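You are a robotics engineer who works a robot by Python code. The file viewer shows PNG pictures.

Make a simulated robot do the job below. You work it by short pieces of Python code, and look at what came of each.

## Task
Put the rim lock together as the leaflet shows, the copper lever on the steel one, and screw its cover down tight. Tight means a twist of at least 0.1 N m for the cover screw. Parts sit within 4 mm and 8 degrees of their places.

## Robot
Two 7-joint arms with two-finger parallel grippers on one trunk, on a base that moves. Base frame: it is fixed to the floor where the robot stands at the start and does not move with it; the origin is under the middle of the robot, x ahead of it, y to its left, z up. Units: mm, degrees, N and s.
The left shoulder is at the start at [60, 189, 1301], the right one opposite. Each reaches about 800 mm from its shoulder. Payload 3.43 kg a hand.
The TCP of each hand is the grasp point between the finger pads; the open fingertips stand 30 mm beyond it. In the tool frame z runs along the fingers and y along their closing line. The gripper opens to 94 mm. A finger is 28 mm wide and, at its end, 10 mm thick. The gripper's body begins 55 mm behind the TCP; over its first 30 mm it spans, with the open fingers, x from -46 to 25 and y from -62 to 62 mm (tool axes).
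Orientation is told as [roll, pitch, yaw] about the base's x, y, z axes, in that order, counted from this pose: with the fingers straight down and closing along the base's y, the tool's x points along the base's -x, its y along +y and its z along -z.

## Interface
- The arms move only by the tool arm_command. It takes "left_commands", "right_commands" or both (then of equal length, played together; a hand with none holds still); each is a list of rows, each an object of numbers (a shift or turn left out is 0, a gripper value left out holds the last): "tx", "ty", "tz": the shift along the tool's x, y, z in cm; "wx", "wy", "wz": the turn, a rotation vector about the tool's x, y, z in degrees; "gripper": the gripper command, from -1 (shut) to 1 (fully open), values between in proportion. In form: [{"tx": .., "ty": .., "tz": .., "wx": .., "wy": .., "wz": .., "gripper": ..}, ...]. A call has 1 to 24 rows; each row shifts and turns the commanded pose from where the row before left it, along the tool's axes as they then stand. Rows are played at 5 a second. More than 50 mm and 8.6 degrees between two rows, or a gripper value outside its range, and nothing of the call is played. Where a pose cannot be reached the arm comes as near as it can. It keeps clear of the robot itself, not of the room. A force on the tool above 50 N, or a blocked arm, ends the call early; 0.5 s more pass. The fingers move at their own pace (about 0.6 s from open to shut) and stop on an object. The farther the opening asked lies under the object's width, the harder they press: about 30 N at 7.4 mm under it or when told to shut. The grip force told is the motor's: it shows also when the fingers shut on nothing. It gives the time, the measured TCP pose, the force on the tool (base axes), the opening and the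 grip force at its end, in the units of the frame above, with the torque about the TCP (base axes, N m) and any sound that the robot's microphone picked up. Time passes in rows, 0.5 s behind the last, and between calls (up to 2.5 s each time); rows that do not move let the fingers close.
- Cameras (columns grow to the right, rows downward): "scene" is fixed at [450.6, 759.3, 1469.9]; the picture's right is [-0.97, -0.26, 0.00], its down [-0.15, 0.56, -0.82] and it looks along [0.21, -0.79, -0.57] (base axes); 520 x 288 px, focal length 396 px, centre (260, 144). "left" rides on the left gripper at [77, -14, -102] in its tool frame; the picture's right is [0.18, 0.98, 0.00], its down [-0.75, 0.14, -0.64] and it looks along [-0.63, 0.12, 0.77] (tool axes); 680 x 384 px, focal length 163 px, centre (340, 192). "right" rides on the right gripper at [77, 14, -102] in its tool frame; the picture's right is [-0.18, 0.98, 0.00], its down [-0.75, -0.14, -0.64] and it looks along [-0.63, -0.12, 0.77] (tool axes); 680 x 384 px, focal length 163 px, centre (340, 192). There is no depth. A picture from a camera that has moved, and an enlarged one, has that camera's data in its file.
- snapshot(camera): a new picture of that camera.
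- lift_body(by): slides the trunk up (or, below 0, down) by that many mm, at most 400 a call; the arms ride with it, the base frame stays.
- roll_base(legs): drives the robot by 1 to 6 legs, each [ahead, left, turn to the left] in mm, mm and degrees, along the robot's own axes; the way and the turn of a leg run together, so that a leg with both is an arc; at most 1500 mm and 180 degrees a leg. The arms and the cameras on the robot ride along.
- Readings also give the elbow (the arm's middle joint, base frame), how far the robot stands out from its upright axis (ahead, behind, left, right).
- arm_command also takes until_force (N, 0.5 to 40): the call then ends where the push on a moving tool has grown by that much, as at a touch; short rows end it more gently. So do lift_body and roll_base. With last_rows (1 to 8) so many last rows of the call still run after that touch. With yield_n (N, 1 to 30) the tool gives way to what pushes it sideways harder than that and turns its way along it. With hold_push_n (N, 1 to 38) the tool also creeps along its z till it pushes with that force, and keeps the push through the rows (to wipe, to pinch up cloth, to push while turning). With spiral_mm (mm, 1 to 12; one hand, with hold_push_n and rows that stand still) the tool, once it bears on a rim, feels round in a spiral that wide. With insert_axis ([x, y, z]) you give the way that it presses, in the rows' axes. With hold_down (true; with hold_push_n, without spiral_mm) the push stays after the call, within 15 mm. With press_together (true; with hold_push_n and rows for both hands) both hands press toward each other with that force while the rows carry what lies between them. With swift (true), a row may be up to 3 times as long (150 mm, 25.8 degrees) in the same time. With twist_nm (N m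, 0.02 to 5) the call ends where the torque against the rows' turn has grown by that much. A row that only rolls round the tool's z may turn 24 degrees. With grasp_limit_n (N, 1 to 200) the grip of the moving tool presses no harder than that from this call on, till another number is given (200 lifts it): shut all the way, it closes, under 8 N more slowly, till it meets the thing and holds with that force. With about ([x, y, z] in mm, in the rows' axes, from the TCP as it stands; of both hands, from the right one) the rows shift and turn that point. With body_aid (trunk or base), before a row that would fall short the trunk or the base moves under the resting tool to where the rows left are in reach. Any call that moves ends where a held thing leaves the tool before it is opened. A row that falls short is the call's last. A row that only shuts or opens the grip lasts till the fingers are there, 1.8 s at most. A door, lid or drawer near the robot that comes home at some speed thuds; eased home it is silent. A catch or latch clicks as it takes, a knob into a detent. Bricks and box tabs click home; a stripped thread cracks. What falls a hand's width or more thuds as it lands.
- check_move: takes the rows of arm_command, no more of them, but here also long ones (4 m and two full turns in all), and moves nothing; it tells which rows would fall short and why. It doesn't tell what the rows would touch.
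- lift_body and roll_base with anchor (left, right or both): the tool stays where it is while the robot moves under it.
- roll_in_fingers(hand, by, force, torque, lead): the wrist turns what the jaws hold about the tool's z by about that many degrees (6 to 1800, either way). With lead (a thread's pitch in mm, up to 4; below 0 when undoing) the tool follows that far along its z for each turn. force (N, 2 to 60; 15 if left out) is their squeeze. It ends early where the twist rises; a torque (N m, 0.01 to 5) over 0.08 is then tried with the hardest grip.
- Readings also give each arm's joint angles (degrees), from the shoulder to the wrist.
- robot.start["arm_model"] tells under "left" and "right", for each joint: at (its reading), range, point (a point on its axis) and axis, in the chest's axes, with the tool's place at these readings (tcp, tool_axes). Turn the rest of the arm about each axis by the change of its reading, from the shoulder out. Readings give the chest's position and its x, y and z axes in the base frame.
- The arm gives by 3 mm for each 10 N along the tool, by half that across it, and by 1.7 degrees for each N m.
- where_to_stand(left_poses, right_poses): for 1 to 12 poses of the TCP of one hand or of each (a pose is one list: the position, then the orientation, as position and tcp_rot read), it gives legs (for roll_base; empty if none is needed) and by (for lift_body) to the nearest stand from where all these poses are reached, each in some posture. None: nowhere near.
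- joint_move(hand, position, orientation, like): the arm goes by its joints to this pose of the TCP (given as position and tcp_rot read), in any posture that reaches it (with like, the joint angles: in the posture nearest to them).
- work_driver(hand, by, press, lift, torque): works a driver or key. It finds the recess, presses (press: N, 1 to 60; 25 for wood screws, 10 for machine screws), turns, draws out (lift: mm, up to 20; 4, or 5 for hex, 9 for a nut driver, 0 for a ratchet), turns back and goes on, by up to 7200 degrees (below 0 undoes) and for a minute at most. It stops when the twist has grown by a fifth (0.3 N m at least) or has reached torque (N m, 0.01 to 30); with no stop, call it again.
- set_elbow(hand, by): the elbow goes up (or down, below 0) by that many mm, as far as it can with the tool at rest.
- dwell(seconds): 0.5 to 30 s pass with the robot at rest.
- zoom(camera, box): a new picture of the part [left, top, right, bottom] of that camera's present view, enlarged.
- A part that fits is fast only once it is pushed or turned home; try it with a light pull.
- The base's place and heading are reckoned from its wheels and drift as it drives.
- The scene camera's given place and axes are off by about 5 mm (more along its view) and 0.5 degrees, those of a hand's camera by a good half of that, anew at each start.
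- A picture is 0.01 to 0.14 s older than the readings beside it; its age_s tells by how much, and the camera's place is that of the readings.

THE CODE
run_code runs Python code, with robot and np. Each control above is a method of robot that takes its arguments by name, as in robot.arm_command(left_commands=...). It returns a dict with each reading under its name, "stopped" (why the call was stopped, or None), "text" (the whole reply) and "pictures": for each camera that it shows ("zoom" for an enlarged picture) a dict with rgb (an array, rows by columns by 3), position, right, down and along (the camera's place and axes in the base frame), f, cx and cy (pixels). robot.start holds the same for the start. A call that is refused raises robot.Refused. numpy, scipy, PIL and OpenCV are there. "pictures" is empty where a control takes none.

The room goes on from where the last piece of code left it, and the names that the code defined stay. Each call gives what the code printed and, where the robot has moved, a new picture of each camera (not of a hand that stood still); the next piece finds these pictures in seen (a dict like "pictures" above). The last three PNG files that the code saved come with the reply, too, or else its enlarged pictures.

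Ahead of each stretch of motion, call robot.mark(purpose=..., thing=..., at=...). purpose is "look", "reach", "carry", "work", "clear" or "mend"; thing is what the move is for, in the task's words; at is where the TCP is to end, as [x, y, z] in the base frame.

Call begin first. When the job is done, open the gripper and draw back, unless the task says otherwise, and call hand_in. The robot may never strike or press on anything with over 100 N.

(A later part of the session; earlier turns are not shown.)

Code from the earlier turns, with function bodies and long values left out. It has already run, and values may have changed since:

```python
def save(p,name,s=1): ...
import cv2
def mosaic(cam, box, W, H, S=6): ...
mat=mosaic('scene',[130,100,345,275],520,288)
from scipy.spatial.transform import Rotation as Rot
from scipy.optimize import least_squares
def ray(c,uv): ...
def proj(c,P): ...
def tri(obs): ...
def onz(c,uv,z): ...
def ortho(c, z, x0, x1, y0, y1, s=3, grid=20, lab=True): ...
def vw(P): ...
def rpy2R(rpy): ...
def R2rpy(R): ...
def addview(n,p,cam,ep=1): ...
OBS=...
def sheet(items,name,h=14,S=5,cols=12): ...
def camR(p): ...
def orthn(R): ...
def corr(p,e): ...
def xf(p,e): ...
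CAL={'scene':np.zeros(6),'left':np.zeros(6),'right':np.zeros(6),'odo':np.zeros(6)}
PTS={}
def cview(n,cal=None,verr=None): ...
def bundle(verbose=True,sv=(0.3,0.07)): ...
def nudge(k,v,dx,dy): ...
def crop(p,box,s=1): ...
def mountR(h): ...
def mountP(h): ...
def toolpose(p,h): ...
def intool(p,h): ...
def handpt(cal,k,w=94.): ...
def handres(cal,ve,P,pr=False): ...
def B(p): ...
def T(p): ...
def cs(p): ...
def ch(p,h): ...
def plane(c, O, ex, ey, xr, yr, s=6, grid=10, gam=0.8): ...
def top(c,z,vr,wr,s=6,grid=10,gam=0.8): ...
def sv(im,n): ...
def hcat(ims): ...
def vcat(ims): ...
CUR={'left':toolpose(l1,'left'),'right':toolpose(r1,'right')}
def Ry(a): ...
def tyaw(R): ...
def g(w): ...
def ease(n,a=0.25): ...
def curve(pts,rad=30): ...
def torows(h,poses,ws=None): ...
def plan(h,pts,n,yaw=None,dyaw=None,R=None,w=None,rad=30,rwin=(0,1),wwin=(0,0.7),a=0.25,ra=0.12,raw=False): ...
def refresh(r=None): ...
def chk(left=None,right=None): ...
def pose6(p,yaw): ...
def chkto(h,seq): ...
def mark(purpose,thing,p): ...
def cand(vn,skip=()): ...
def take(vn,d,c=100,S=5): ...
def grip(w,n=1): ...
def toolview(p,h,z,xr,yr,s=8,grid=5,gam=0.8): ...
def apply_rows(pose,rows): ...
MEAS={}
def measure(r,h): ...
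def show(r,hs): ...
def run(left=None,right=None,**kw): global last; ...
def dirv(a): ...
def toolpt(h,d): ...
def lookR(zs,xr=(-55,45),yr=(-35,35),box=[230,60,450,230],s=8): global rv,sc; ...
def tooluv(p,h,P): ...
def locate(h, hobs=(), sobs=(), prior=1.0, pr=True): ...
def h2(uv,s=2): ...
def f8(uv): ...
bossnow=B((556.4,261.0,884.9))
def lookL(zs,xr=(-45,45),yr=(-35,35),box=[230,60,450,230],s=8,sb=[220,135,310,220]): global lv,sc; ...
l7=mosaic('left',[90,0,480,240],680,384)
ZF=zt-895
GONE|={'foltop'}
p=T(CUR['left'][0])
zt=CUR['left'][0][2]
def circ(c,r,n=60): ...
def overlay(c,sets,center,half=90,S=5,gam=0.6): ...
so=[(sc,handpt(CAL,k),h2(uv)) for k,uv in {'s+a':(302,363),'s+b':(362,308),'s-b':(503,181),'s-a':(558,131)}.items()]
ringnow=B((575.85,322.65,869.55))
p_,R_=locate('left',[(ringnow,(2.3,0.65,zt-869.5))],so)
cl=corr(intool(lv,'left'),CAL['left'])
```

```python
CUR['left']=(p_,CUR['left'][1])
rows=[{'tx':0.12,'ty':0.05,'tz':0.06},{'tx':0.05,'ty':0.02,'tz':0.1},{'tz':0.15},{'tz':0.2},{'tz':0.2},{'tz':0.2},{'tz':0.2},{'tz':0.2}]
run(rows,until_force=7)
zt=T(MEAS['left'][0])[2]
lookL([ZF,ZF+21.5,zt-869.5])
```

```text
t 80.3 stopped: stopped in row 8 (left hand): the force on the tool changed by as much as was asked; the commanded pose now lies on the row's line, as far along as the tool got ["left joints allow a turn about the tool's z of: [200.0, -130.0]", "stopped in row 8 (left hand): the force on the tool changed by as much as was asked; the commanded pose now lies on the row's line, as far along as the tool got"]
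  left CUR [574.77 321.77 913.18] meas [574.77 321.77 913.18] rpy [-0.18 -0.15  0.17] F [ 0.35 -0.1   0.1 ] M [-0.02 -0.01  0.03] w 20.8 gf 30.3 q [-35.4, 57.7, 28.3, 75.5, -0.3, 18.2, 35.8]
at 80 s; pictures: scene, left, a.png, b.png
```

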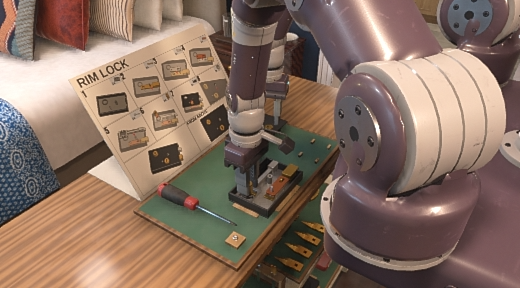

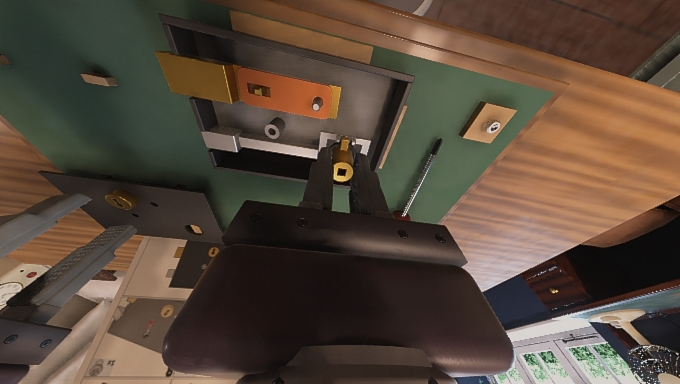

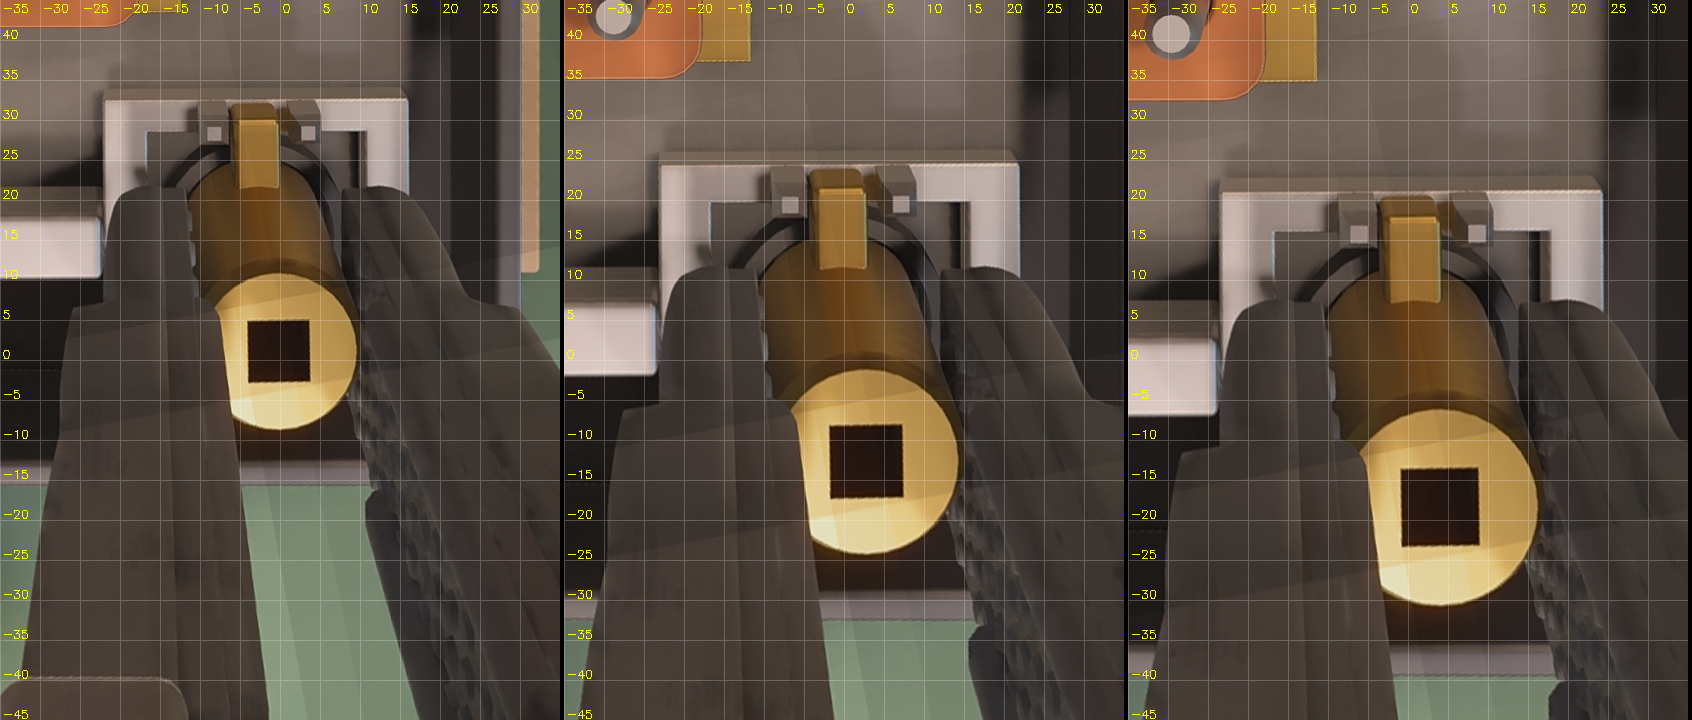

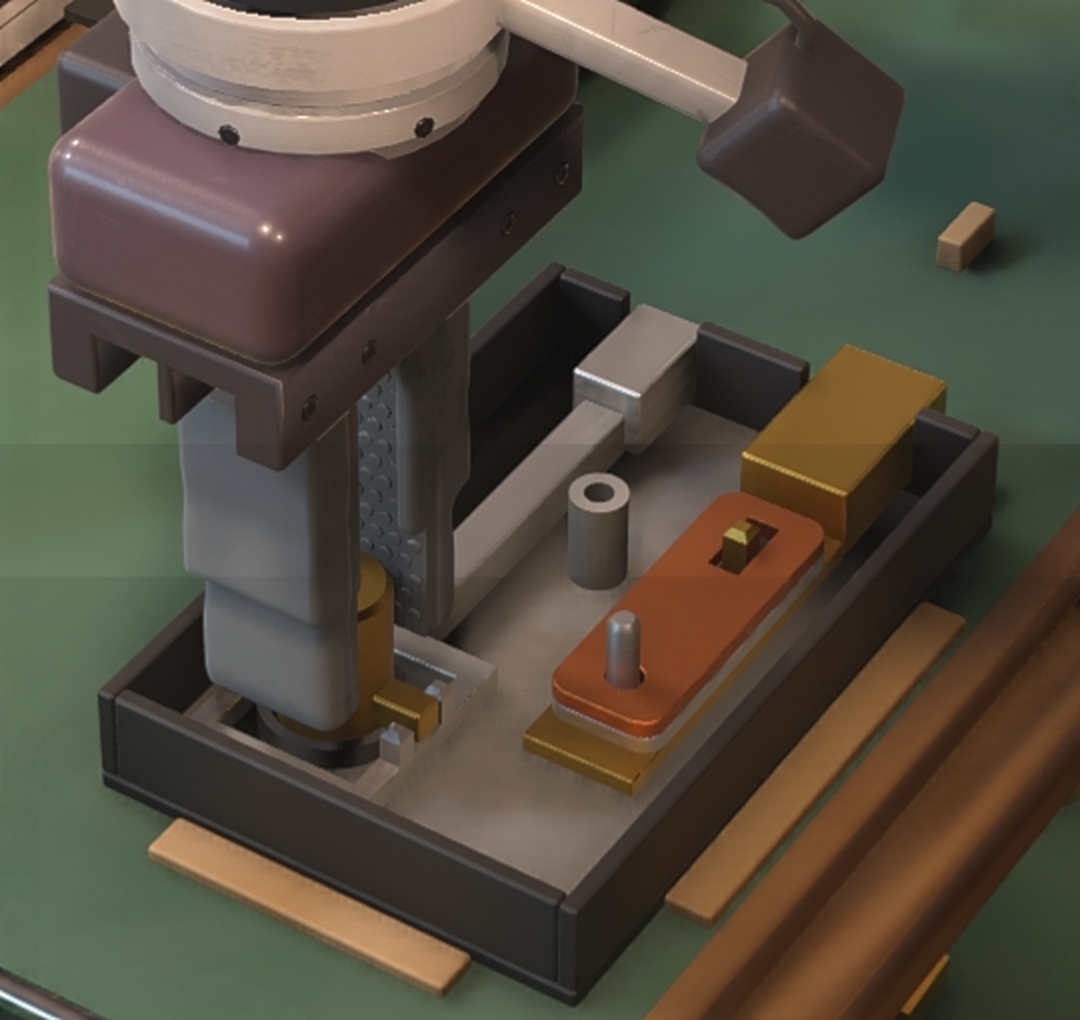

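```python
l8=mosaic('left',[430,90,545,160],680,384)
c=cs(mat);S0=PTS['screw'];e=np.array(c['right']);e[2]=0;e/=np.linalg.norm(e)
def zoomat(c,P,half=40,S=6,gam=0.7): return overlay(c,[],P,half,S,gam)
sv(hcat([zoomat(cs(mat),S0,35,7),zoomat(ch(l8,'left'),S0,80,3),zoomat(cview('l2'),S0,40,6),zoomat(cview('r0'),S0,30,8)]),'a.png')
rv=mosaic('right',[230,20,480,230],680,384)
zt=CUR['right'][0][2]
sv(hcat([toolview(rv,'right',z,(-40,100),(-45,85),6,5,0.6) for z in(zt-886.9,zt-877.9)]),'b.png')
r8=mosaic('right',[430,0,680,384],680,384,S=4);save(r8,'c.png')
```

```text
at 80 s; pictures: a.png, b.png, c.png
```

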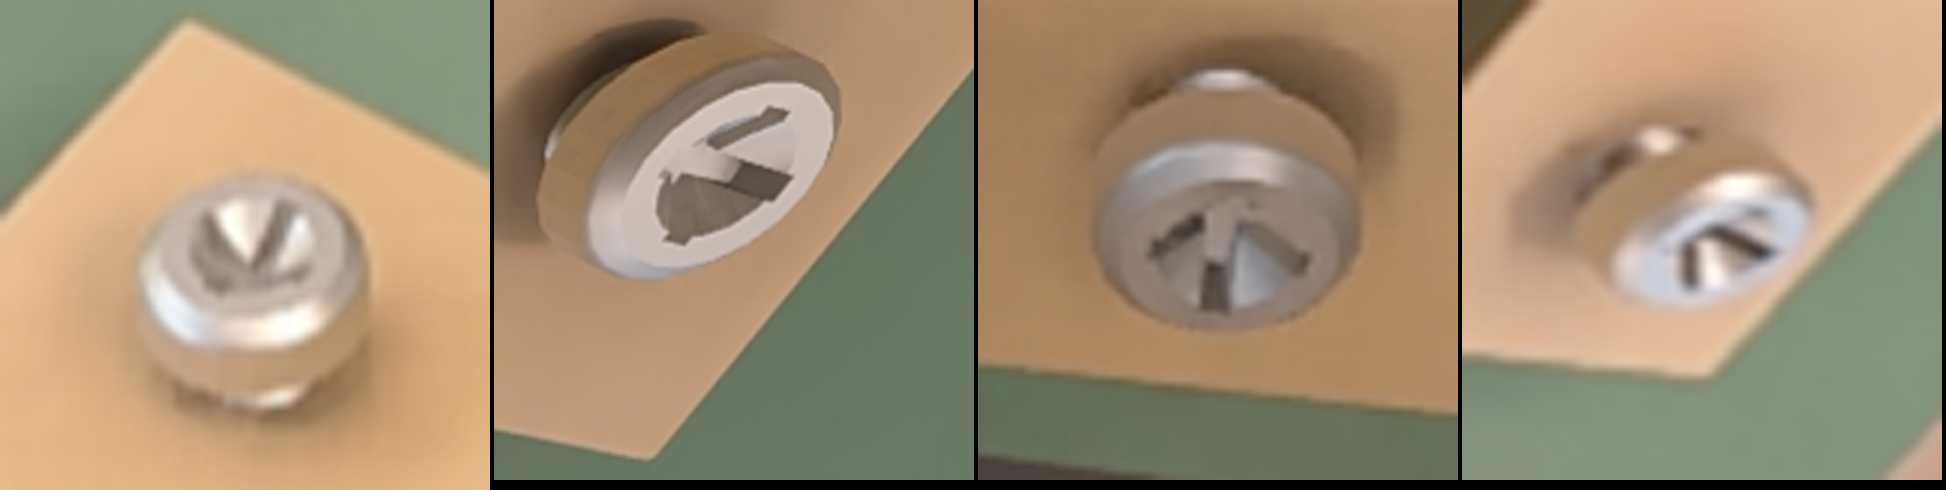

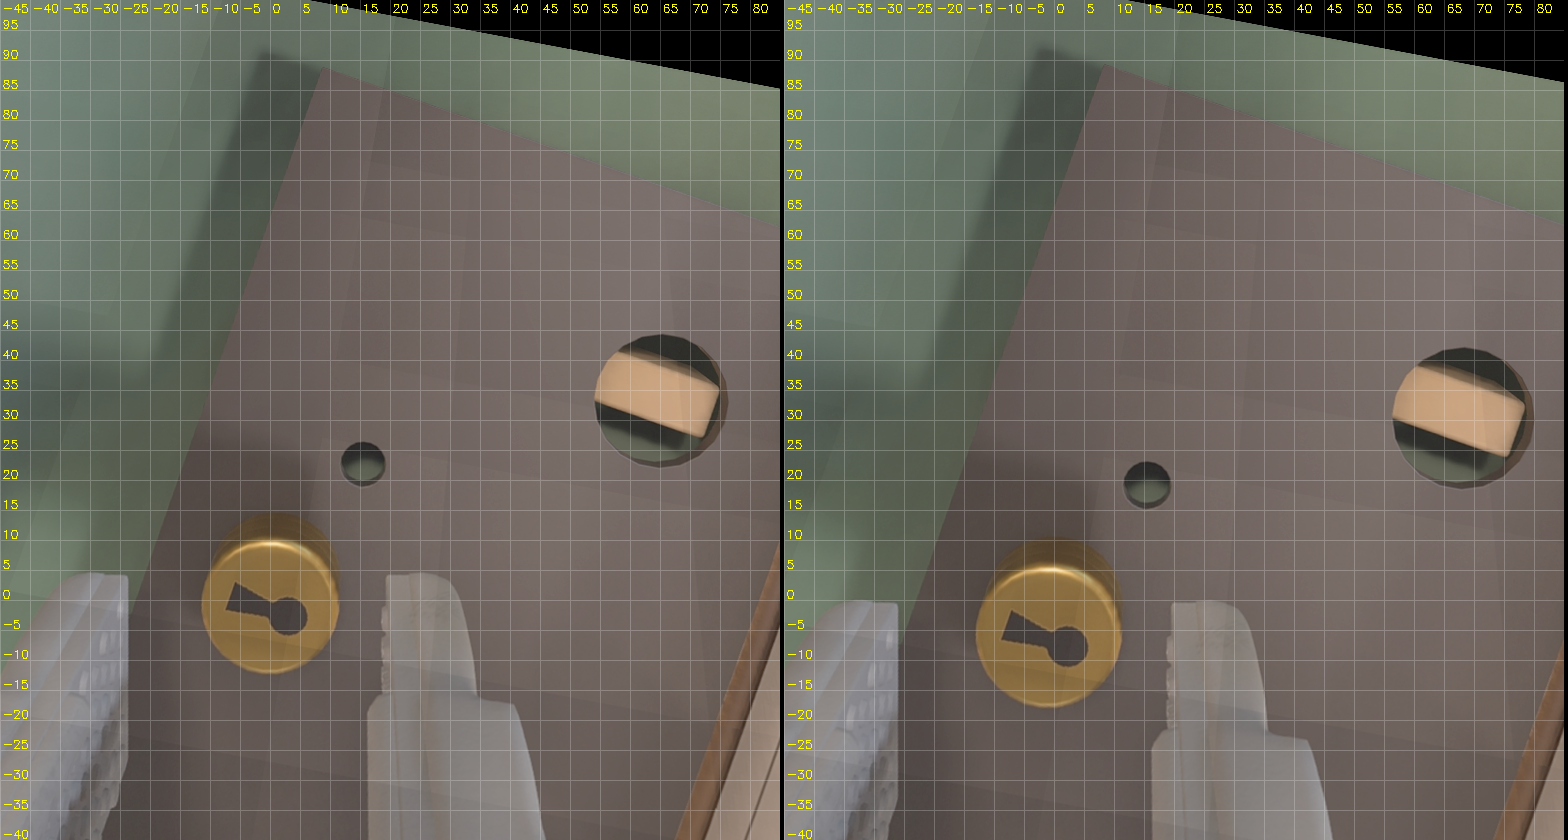

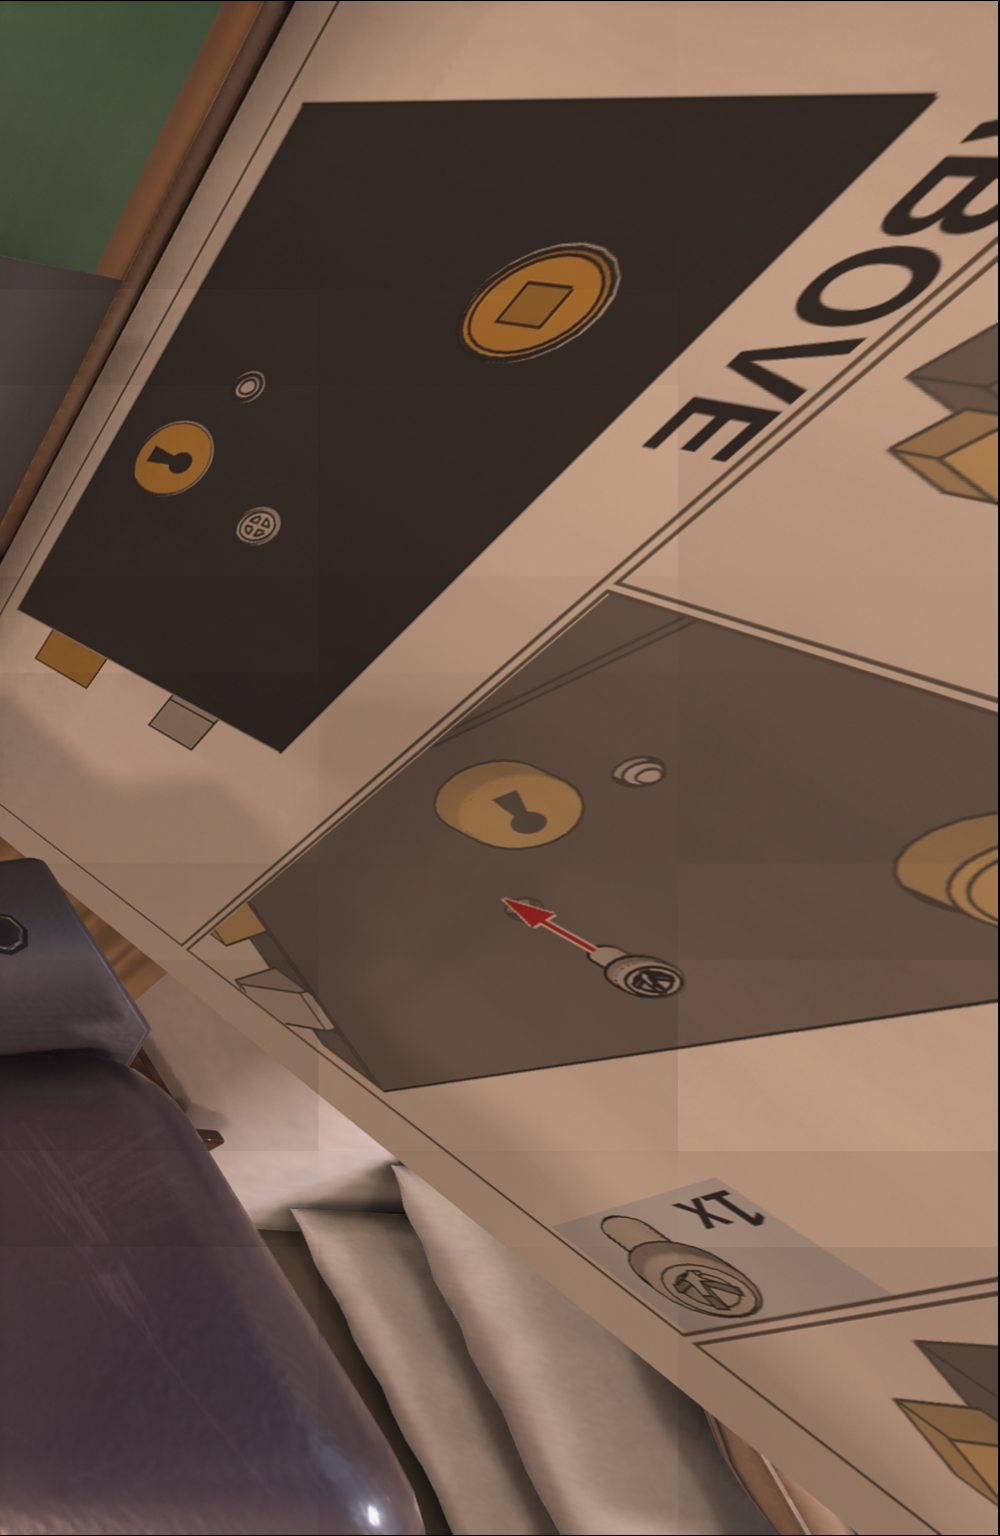

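```python
p=T(CUR['left'][0])
mark('clear','follower',(590,540,990))
run(grip(29))
pr=toolpt('right',(-1.1,0.05,0))
mark('reach','cover',(pr[0],pr[1],909.3))
Lr=plan('left',[(p[0],p[1],985),(590,540,990)],14,yaw=50,rad=40,rwin=(0.3,1))
Lr[7]['gripper']=g(24)
Rr=[{} for _ in range(7)]+plan('right',[(pr[0],pr[1],909.3)],6,a=0.4)+[{}]
run(Lr,Rr)
zt=CUR['right'][0][2]
lookR([zt-886.9,zt-877.9],xr=(-40,100),yr=(-45,85),box=[230,0,500,230],s=6)
```

```text
t 81.0 stopped: None ["left joints allow a turn about the tool's z of: [200.0, -130.0]"]
  left CUR [574.74 321.58 913.3 ] meas [574.67 321.12 913.58] rpy [ 0.04 -0.11  0.04] F [ 0.55  0.59 -0.4 ] M [ 0.   -0.01  0.03] w 28.9 gf 0.1 q [-35.5, 57.7, 28.2, 75.5, -0.4, 18.3, 36.0]
t 84.9 stopped: None ["left joints allow a turn about the tool's z of: [220.0, -120.0]", "right joints allow a turn about the tool's z of: [110.0, -230.0]"]
  left CUR [589.81 540.14 989.93] meas [589.37 540.48 989.78] rpy [ 0.01  0.26 50.22] F [-0.5   0.26  0.5 ] M [-0.03 -0.06  0.03] w 23.9 gf 0.1 q [-3.6, 36.4, 34.3, 95.9, 0.6, 13.3, 53.2]
  right CUR [668.08  90.54 909.62] meas [668.08  90.54 909.62] rpy [ -0.24   0.02 -70.7 ] F [-0.85  0.36  0.5 ] M [ 0.    0.   -0.01] w 36.5 gf 0.1 q [12.5, 59.2, 32.0, 63.4, -0.5, 25.4, 58.6]
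at 85 s; pictures: scene, right, left, a.png, b.png
```

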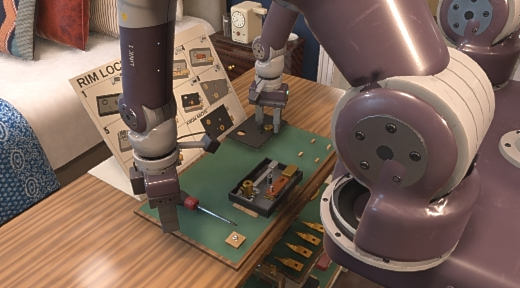

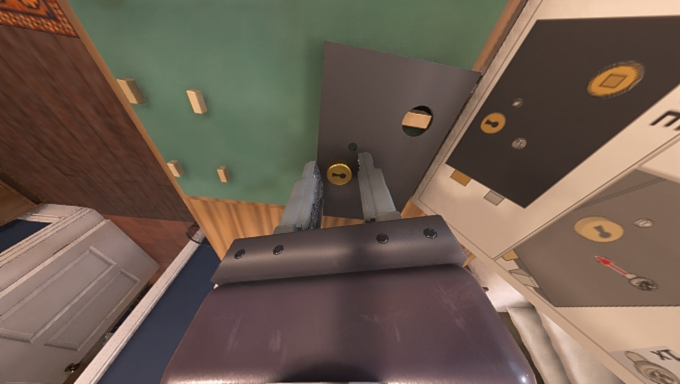

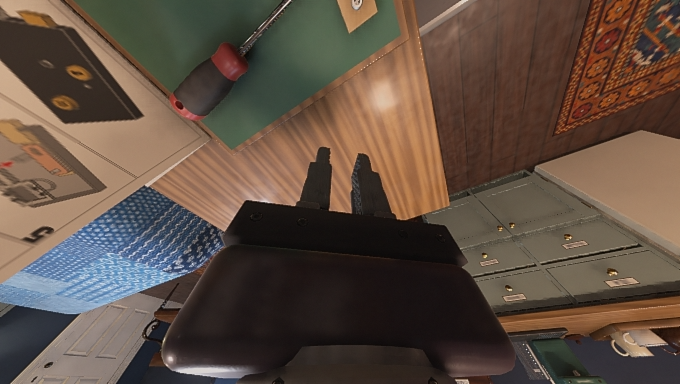

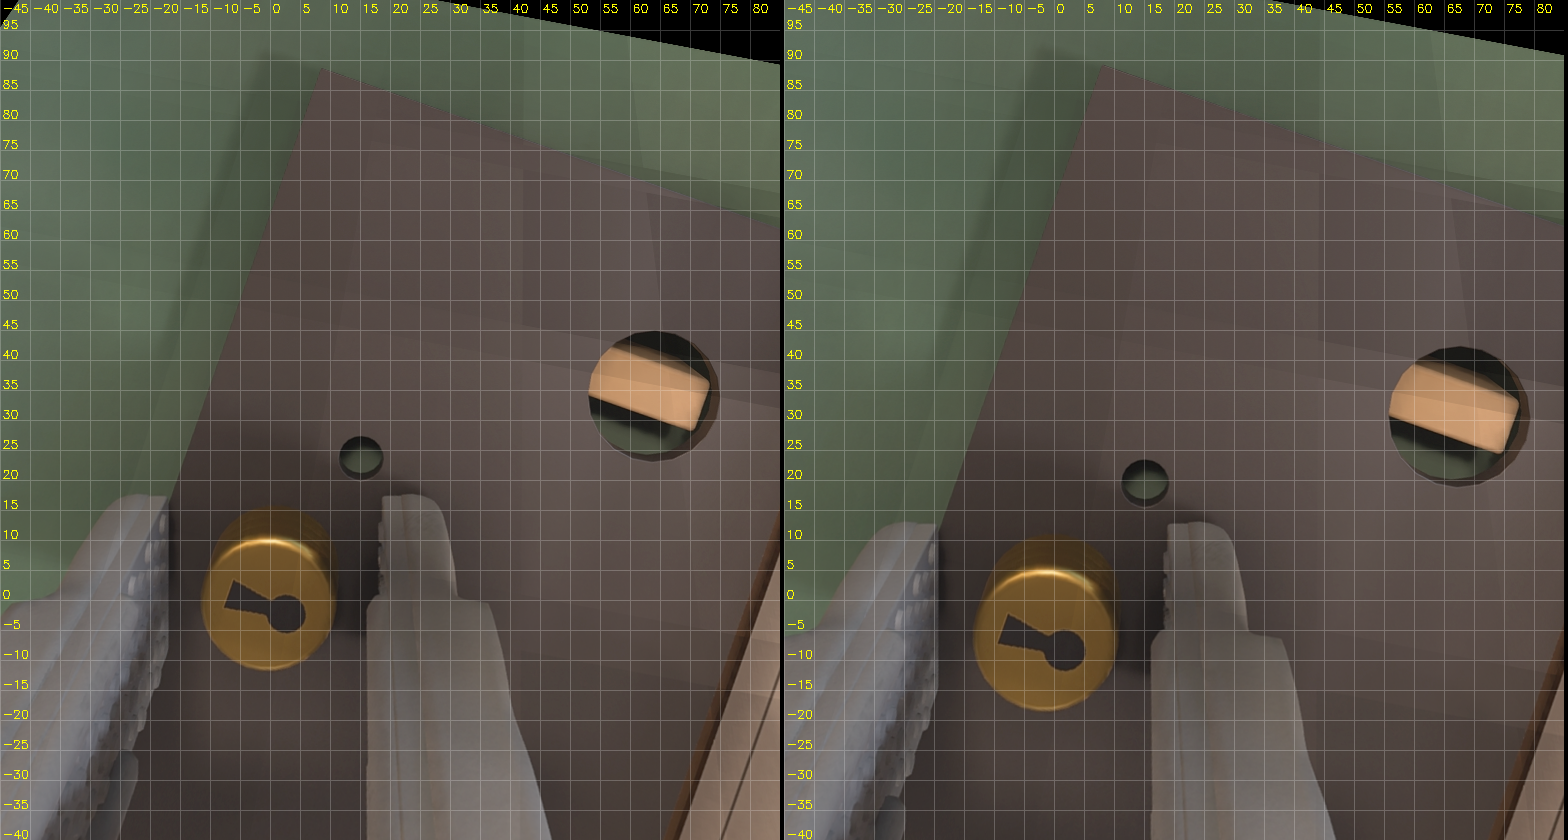

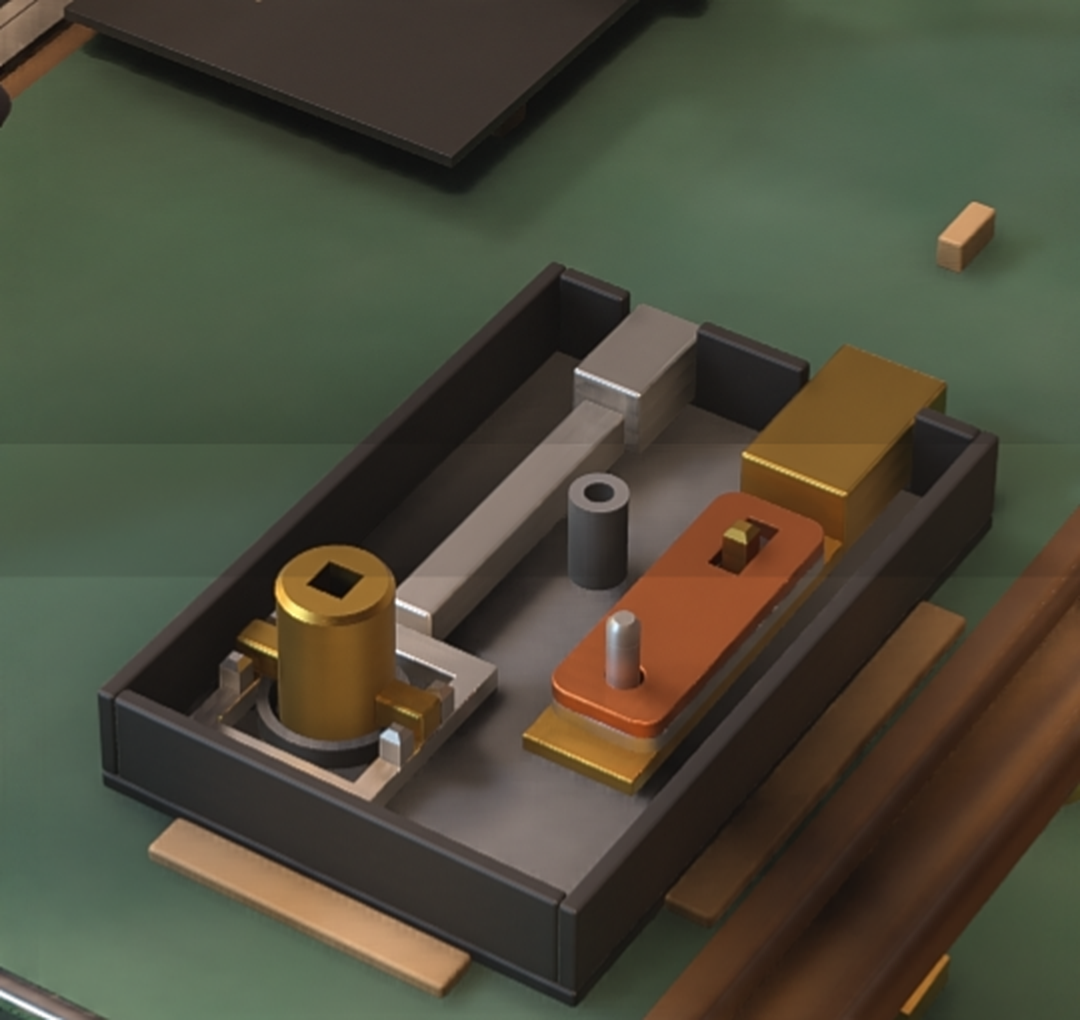

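```python
inside=sc
pinnow=onz(cs(sc),h2((623,617)),891.2);folnow=onz(cs(sc),h2((336,579)),898.5);print(T(pinnow),T(folnow))
tg=T(B((530.0,294.8,0))-Ry(-70.7)@np.array([19.5,15.3,0]));print(tg)
CUR['right']=(B((668.7,89.0,909.4)),CUR['right'][1])
run(None,grip(0))
GONE|={'covA','covB','covC','covD','covpin','covscr','key'}
p=T(CUR['right'][0])
mark('carry','cover',(tg[0],tg[1],918.5))
run(None,plan('right',[(p[0],p[1],955),(tg[0],tg[1],955),(tg[0],tg[1],939)],16,yaw=-70.7,rad=30,a=0.35))
zt=CUR['right'][0][2]
lookR([31.6,zt-898.5],xr=(-40,100),yr=(-45,95),box=[230,0,520,230],s=6)
```

```text
[529.8  295.16 891.2 ] [575.14 322.16 898.5 ]
[522.   271.34   0.  ]
t 85.5 stopped: None ["right joints allow a turn about the tool's z of: [110.0, -230.0]"]
  right CUR [668.39  89.44 909.46] meas [667.67  90.45 909.6 ] rpy [ -0.32   0.06 -70.7 ] F [-0.23 -0.28  0.6 ] M [-0.04 -0.    0.  ] w 21.9 gf 29.2 q [12.6, 59.2, 32.0, 63.4, -0.5, 25.5, 58.5]
t 89.8 stopped: None ["right joints allow a turn about the tool's z of: [250.0, -360.0]"]
  right CUR [521.88 271.13 938.59] meas [521.57 270.63 937.64] rpy [ -0.23  -0.09 -70.68] F [ 0.64 -1.06 -3.1 ] M [-0.03  0.03  0.04] w 21.9 gf 30.3 q [-16.4, 34.3, 50.9, 92.3, -3.0, 2.5, 90.1]
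at 90 s; pictures: scene, right, a.png, b.png
```

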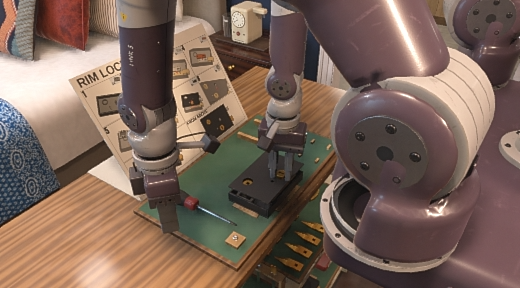

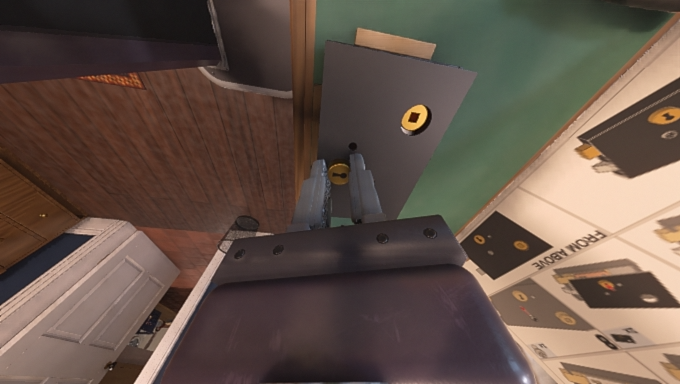

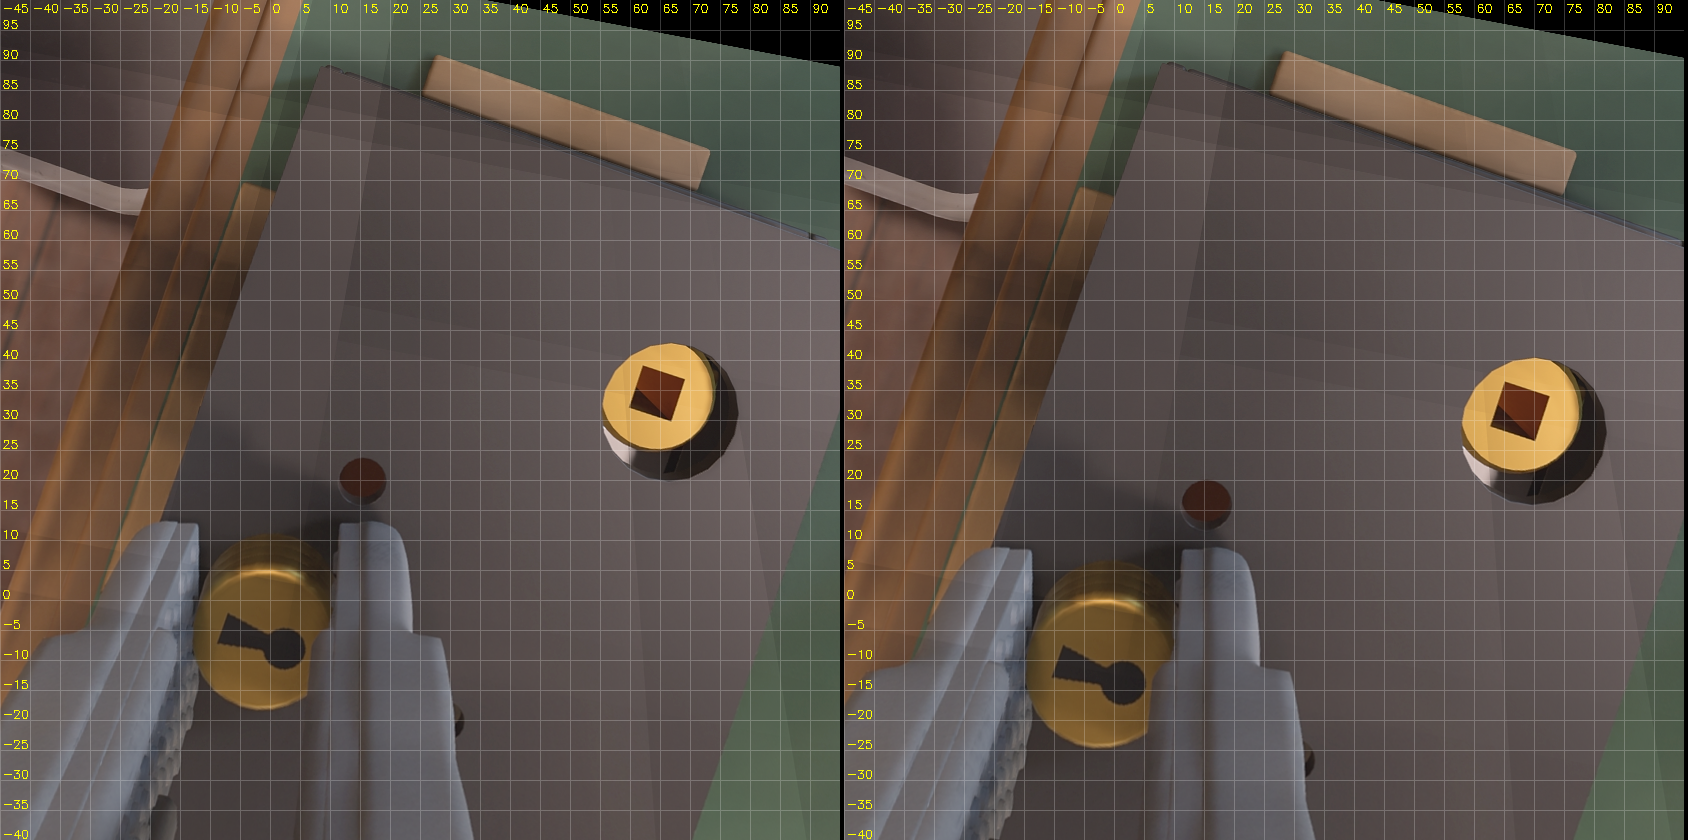

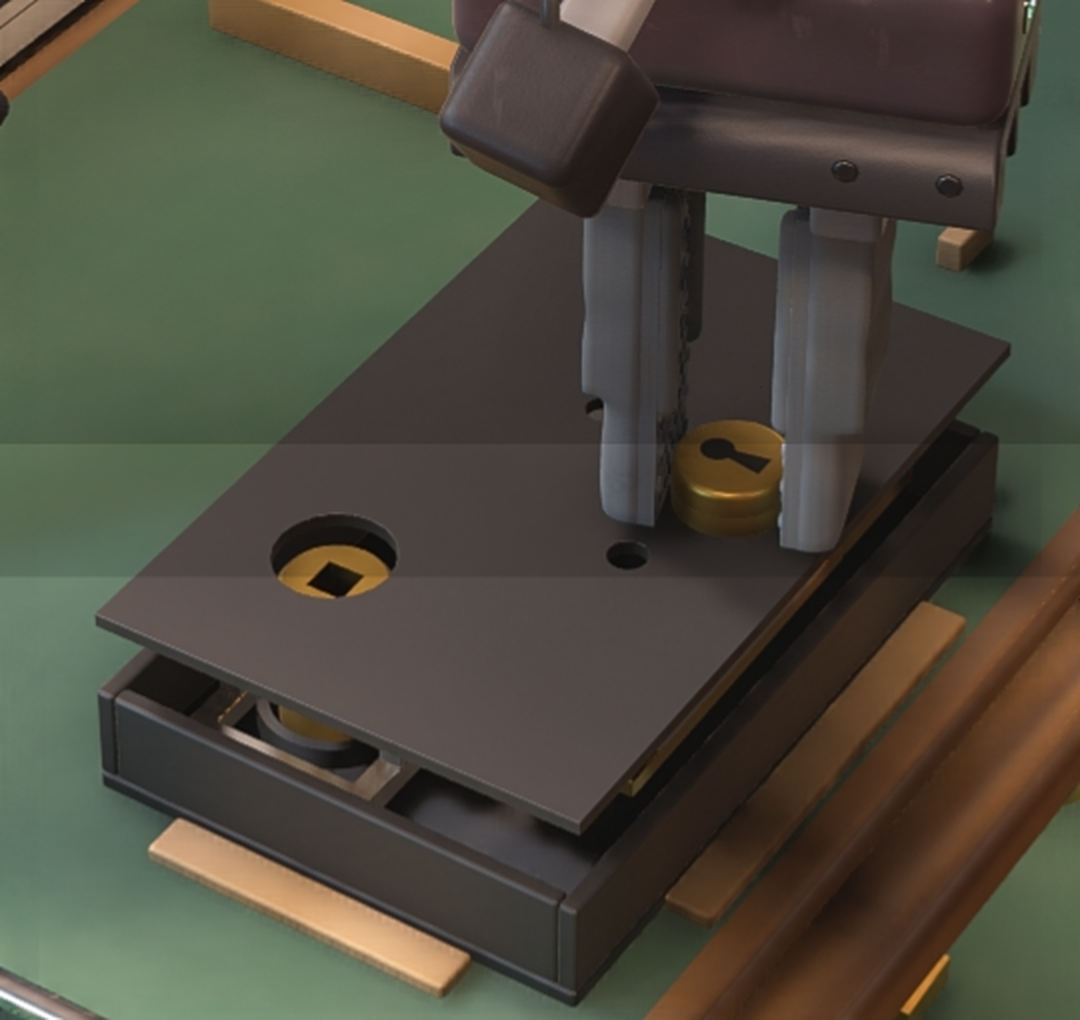

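```python
so=[(sc,handpt(CAL,k),h2(uv)) for k,uv in {'s-b':(844,171),'s-a':(949,185)}.items()]
p_,R_=locate('right',[(folnow,(31.5,67.7,zt-898.5))],so)
def handcam(p,R,h):
    c=corr(intool(dict(f=978,cx=0,cy=0),h),CAL[h]);q=dict(c);q['position']=p+R@c['position']
    for k in('right','down','along'):q[k]=R@c[k]
    return q
def tri2(p,R,h,Pt,pic,uv):
    c=handcam(p,R,h);return tri([(c,proj(c,p+R@np.array(Pt,float))),(cs(pic),uv)])
cp={}
for k,Pt,uv in[('fol',(31.4,66.8,31.6),(334.5,556)),('pin',(19.8,15.5,31.6),(627.5,555.5)),('NL',(89,9.1,31.6),(581,824))]:
    P,e=tri2(p_,R_,'right',Pt,sc,h2(uv));cp[k]=T(P);print(k,T(P),e)
# rigid fit of the cover from the scene picture and the three triangulated points
mdl={'NL':PTS['covB'],'FL':PTS['covC'],'NR':PTS['covA'],'pin':PTS['covpin'],'fol':onz(cview('mat'),(668,196),877.9)}
uvs={'NL':(581,824),'FL':(96,615),'NR':(1010,342),'pin':(627.5,555.5),'fol':(334.5,556)}
o=T(mdl['pin'])
def cpose(x,k): return Rot.from_rotvec(x[3:],degrees=True).apply(T(mdl[k])-o)+x[:3]
s=least_squares(lambda x:np.concatenate([proj(cs(sc),B(cpose(x,k)))-h2(uvs[k]) for k in uvs]+[(cpose(x,k)-cp[k])/0.3 for k in cp]),np.r_[cp['pin'],0,0,0])
print(s.x,s.fun.round(1));print({k:cpose(s.x,k) for k in mdl})
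for k,uv in {'NL':(577,905),'FL':(99,692),'NR':(997,437)}.items():print('case',k,T(onz(cs(inside),h2(uv),884.45)))
```

```text
located [522.08 270.03 938.11] [ -0.2  -0.1 -70.7] res [ 0.2  0.3  0.  -0.5 -0.4 -0.2]
fol [576.39 320.81 902.52] [0.07 0.07]
pin [530.5  292.75 904.01] [0.07 0.07]
NL [500.68 356.82 904.  ] [0.39 0.39]
[530.48 292.56 903.99  -0.85   1.46  -0.21] [-1.  -0.3  0.  -0.6  0.5 -0.1  0.5 -0.3 -0.4  0.8 -0.7  1.4 -0.1 -0.  -0.6 -0.1  0.3 -0.8 -0.2]
{'NL': array([500.76, 356.59, 903.93]), 'FL': array([604.27, 356.3 , 901.21]), 'NR': array([500.46, 201.05, 906.2 ]), 'pin': array([530.48, 292.56, 903.99]), 'fol': array([576.18, 321.24, 902.5 ])}
case NL [500.91 356.61 884.45]
case FL [602.97 358.43 884.45]
case NR [500.45 203.9  884.45]
at 90 s; pictures: none, as the robot has not moved
```

```python
CUR['right']=(p_,R_)
mid=B((cpose(s.x,'pin')+cpose(s.x,'fol'))/2)
def adj(f,dz):
    Q=Rot.from_rotvec(B((0.85,-1.46,0))*f,degrees=True).as_matrix()
    return (mid+Q@(p_-mid)+B((-0.85*f,1.85*f,-dz)),Q@R_)
rows=torows('right',[adj(0.5,0),adj(1,0.5),adj(1,1.7),adj(1,3.2),adj(1,5),adj(1,7),adj(1,8.3)])
run(None,rows,until_force=6)
zt=CUR['right'][0][2]
lookR([34.1,zt-891.2],xr=(-10,100),yr=(-15,95),box=[230,0,520,230],s=7)
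```

```text
t 91.5 stopped: None ["right joints allow a turn about the tool's z of: [80.0, -360.0]"]
  right CUR [520.18 271.2  928.38] meas [519.75 270.8  928.21] rpy [  1.86   0.35 -70.59] F [ 0.44 -0.07 -3.4 ] M [-0.03  0.09  0.  ] w 21.9 gf 29.4 q [-16.5, 39.6, 46.0, 96.2, -5.0, -3.7, 92.2]
at 92 s; pictures: scene, right, a.png, b.png
```

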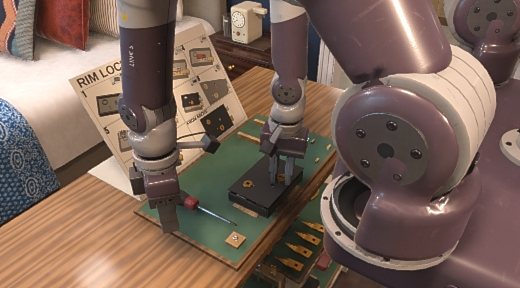

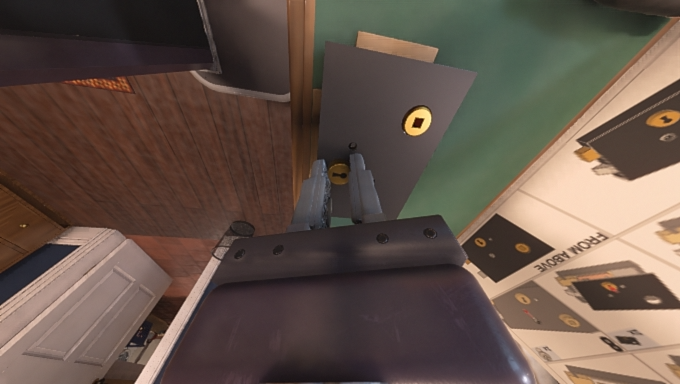

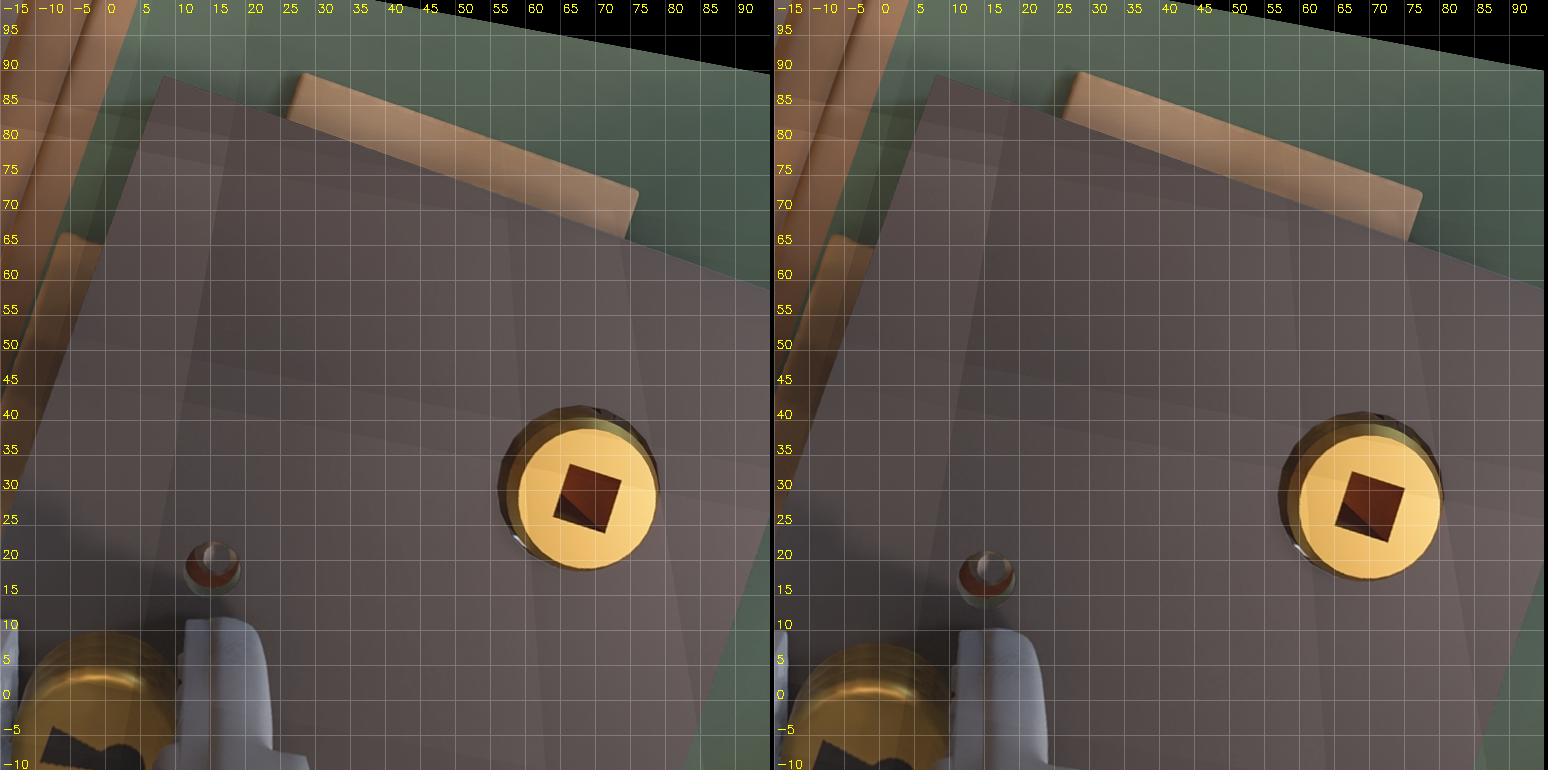

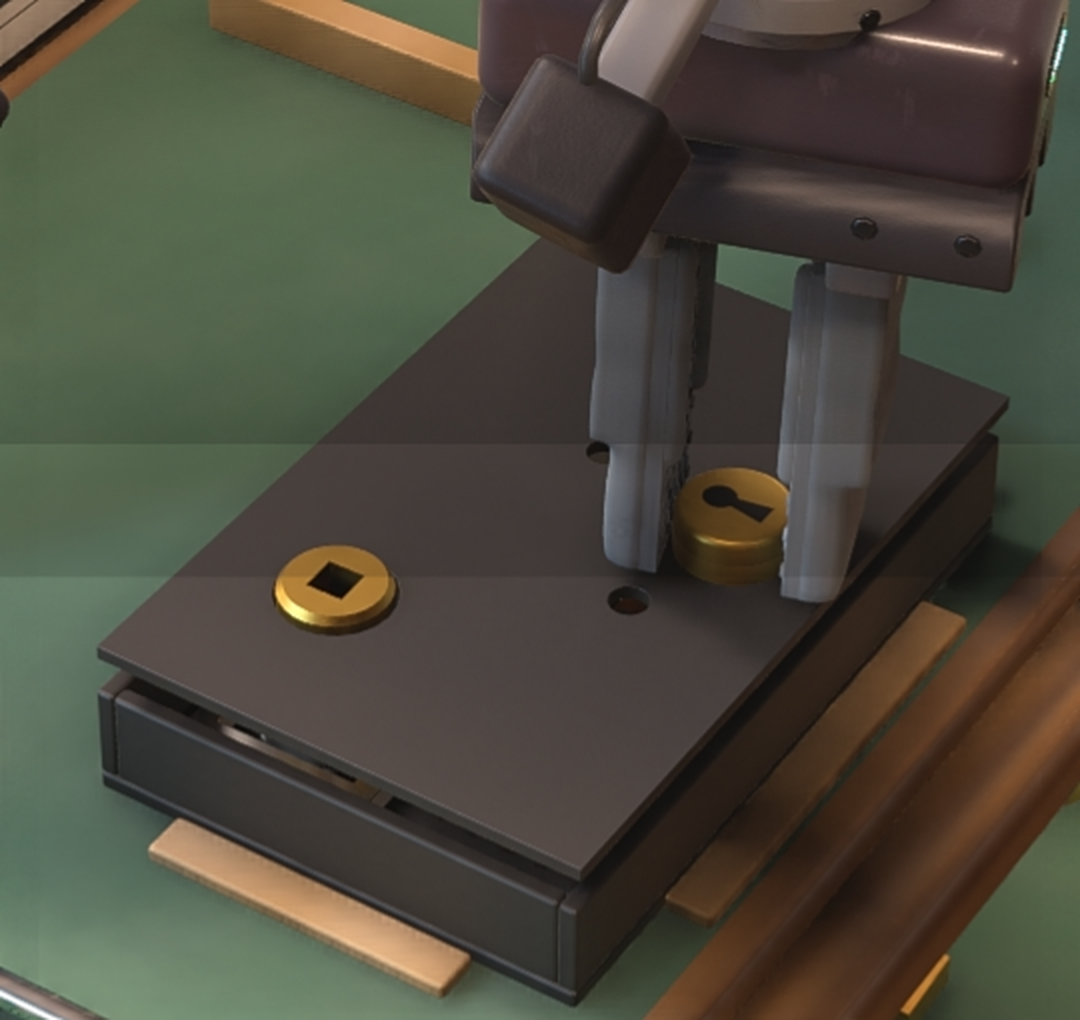

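```python
so=[(sc,handpt(CAL,k),h2(uv)) for k,uv in {'s-b':(863,228),'s-a':(967,245)}.items()]
p_,R_=locate('right',[(folnow,(28.8,68.9,34.1)),(pinnow,(19.1,15.9,zt-891.2))],so)
cp={}
for k,Pt,uv in[('pin',(18.8,15.3,34.1),(628.5,601)),('NL',(89.2,8.2,34.1),(582,868))]:
    P,e=tri2(p_,R_,'right',Pt,sc,h2(uv));cp[k]=T(P);print(k,T(P),e)
mdl['scr']=PTS['covscr']
uvs={'NL':(582,868),'FL':(97,650),'NR':(1009,396),'pin':(628.5,601)}
s=least_squares(lambda x:np.concatenate([proj(cs(sc),B(cpose(x,k)))-h2(uvs[k]) for k in uvs]+[(cpose(x,k)-cp[k])/0.3 for k in cp]+[x[3:5]/0.5]),np.r_[cp['pin'],0,0,0])
print(s.x,s.fun.round(1));print({k:cpose(s.x,k) for k in mdl});print(T(pinnow),T(bossnow),T(folnow))
```

```text
located [520.01 271.13 927.93] [  1.86   0.38 -70.59] res [-0.5  0.5  0.6 -1.2 -0.1  0.3 -0.4  0.7]
pin [528.98 294.8  895.22] [0.05 0.05]
NL [499.02 358.44 895.83] [0.12 0.12]
[528.92 294.66 895.17   0.34   0.25   0.01] [-0.4  0.3  0.2 -0.3 -0.4 -0.4  0.2 -0.  -0.2 -0.5 -0.2 -0.2  0.5 -0.1  0.7  0.5]
{'NL': array([498.95, 358.57, 895.81]), 'FL': array([602.5 , 358.7 , 895.28]), 'NR': array([499.22, 203.02, 894.84]), 'pin': array([528.92, 294.66, 895.17]), 'fol': array([574.53, 323.53, 895.24]), 'scr': array([555.32, 260.8 , 895.01])}
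[529.8  295.16 891.2 ] [556.4 261.  884.9] [575.14 322.16 898.5 ]
at 92 s; pictures: none, as the robot has not moved
```

```python
CUR['right']=(p_,R_)
rows=torows('right',[(p_+B((0.85*f,0.2*f,-dz)),R_) for f,dz in[(0.8,0.1),(1,0.9),(1,2.2),(1,4),(1,6),(1,7.7),(1,9.2),(1,10.8)]])
run(None,rows,until_force=8)
lookR([34.1],xr=(-30,100),yr=(-15,95),box=[230,0,520,230],s=6)
```

```text
t 94.0 stopped: stopped in row 8 (right hand): the force on the tool changed by as much as was asked; the commanded pose now lies on the row's line, as far along as the tool got ["right joints allow a turn about the tool's z of: [80.0, -360.0]", "stopped in row 8 (right hand): the force on the tool changed by as much as was asked; the commanded pose now lies on the row's line, as far along as the tool got"]
  right CUR [520.94 271.68 920.77] meas [520.94 271.68 920.77] rpy [  1.66   0.29 -70.69] F [ 0.64 -1.37 -4.1 ] M [-0.02  0.08 -0.02] w 21.9 gf 30.0 q [-16.4, 41.0, 46.3, 94.9, -4.4, -4.1, 91.5]
at 94 s; pictures: scene, right, a.png, b.png
```

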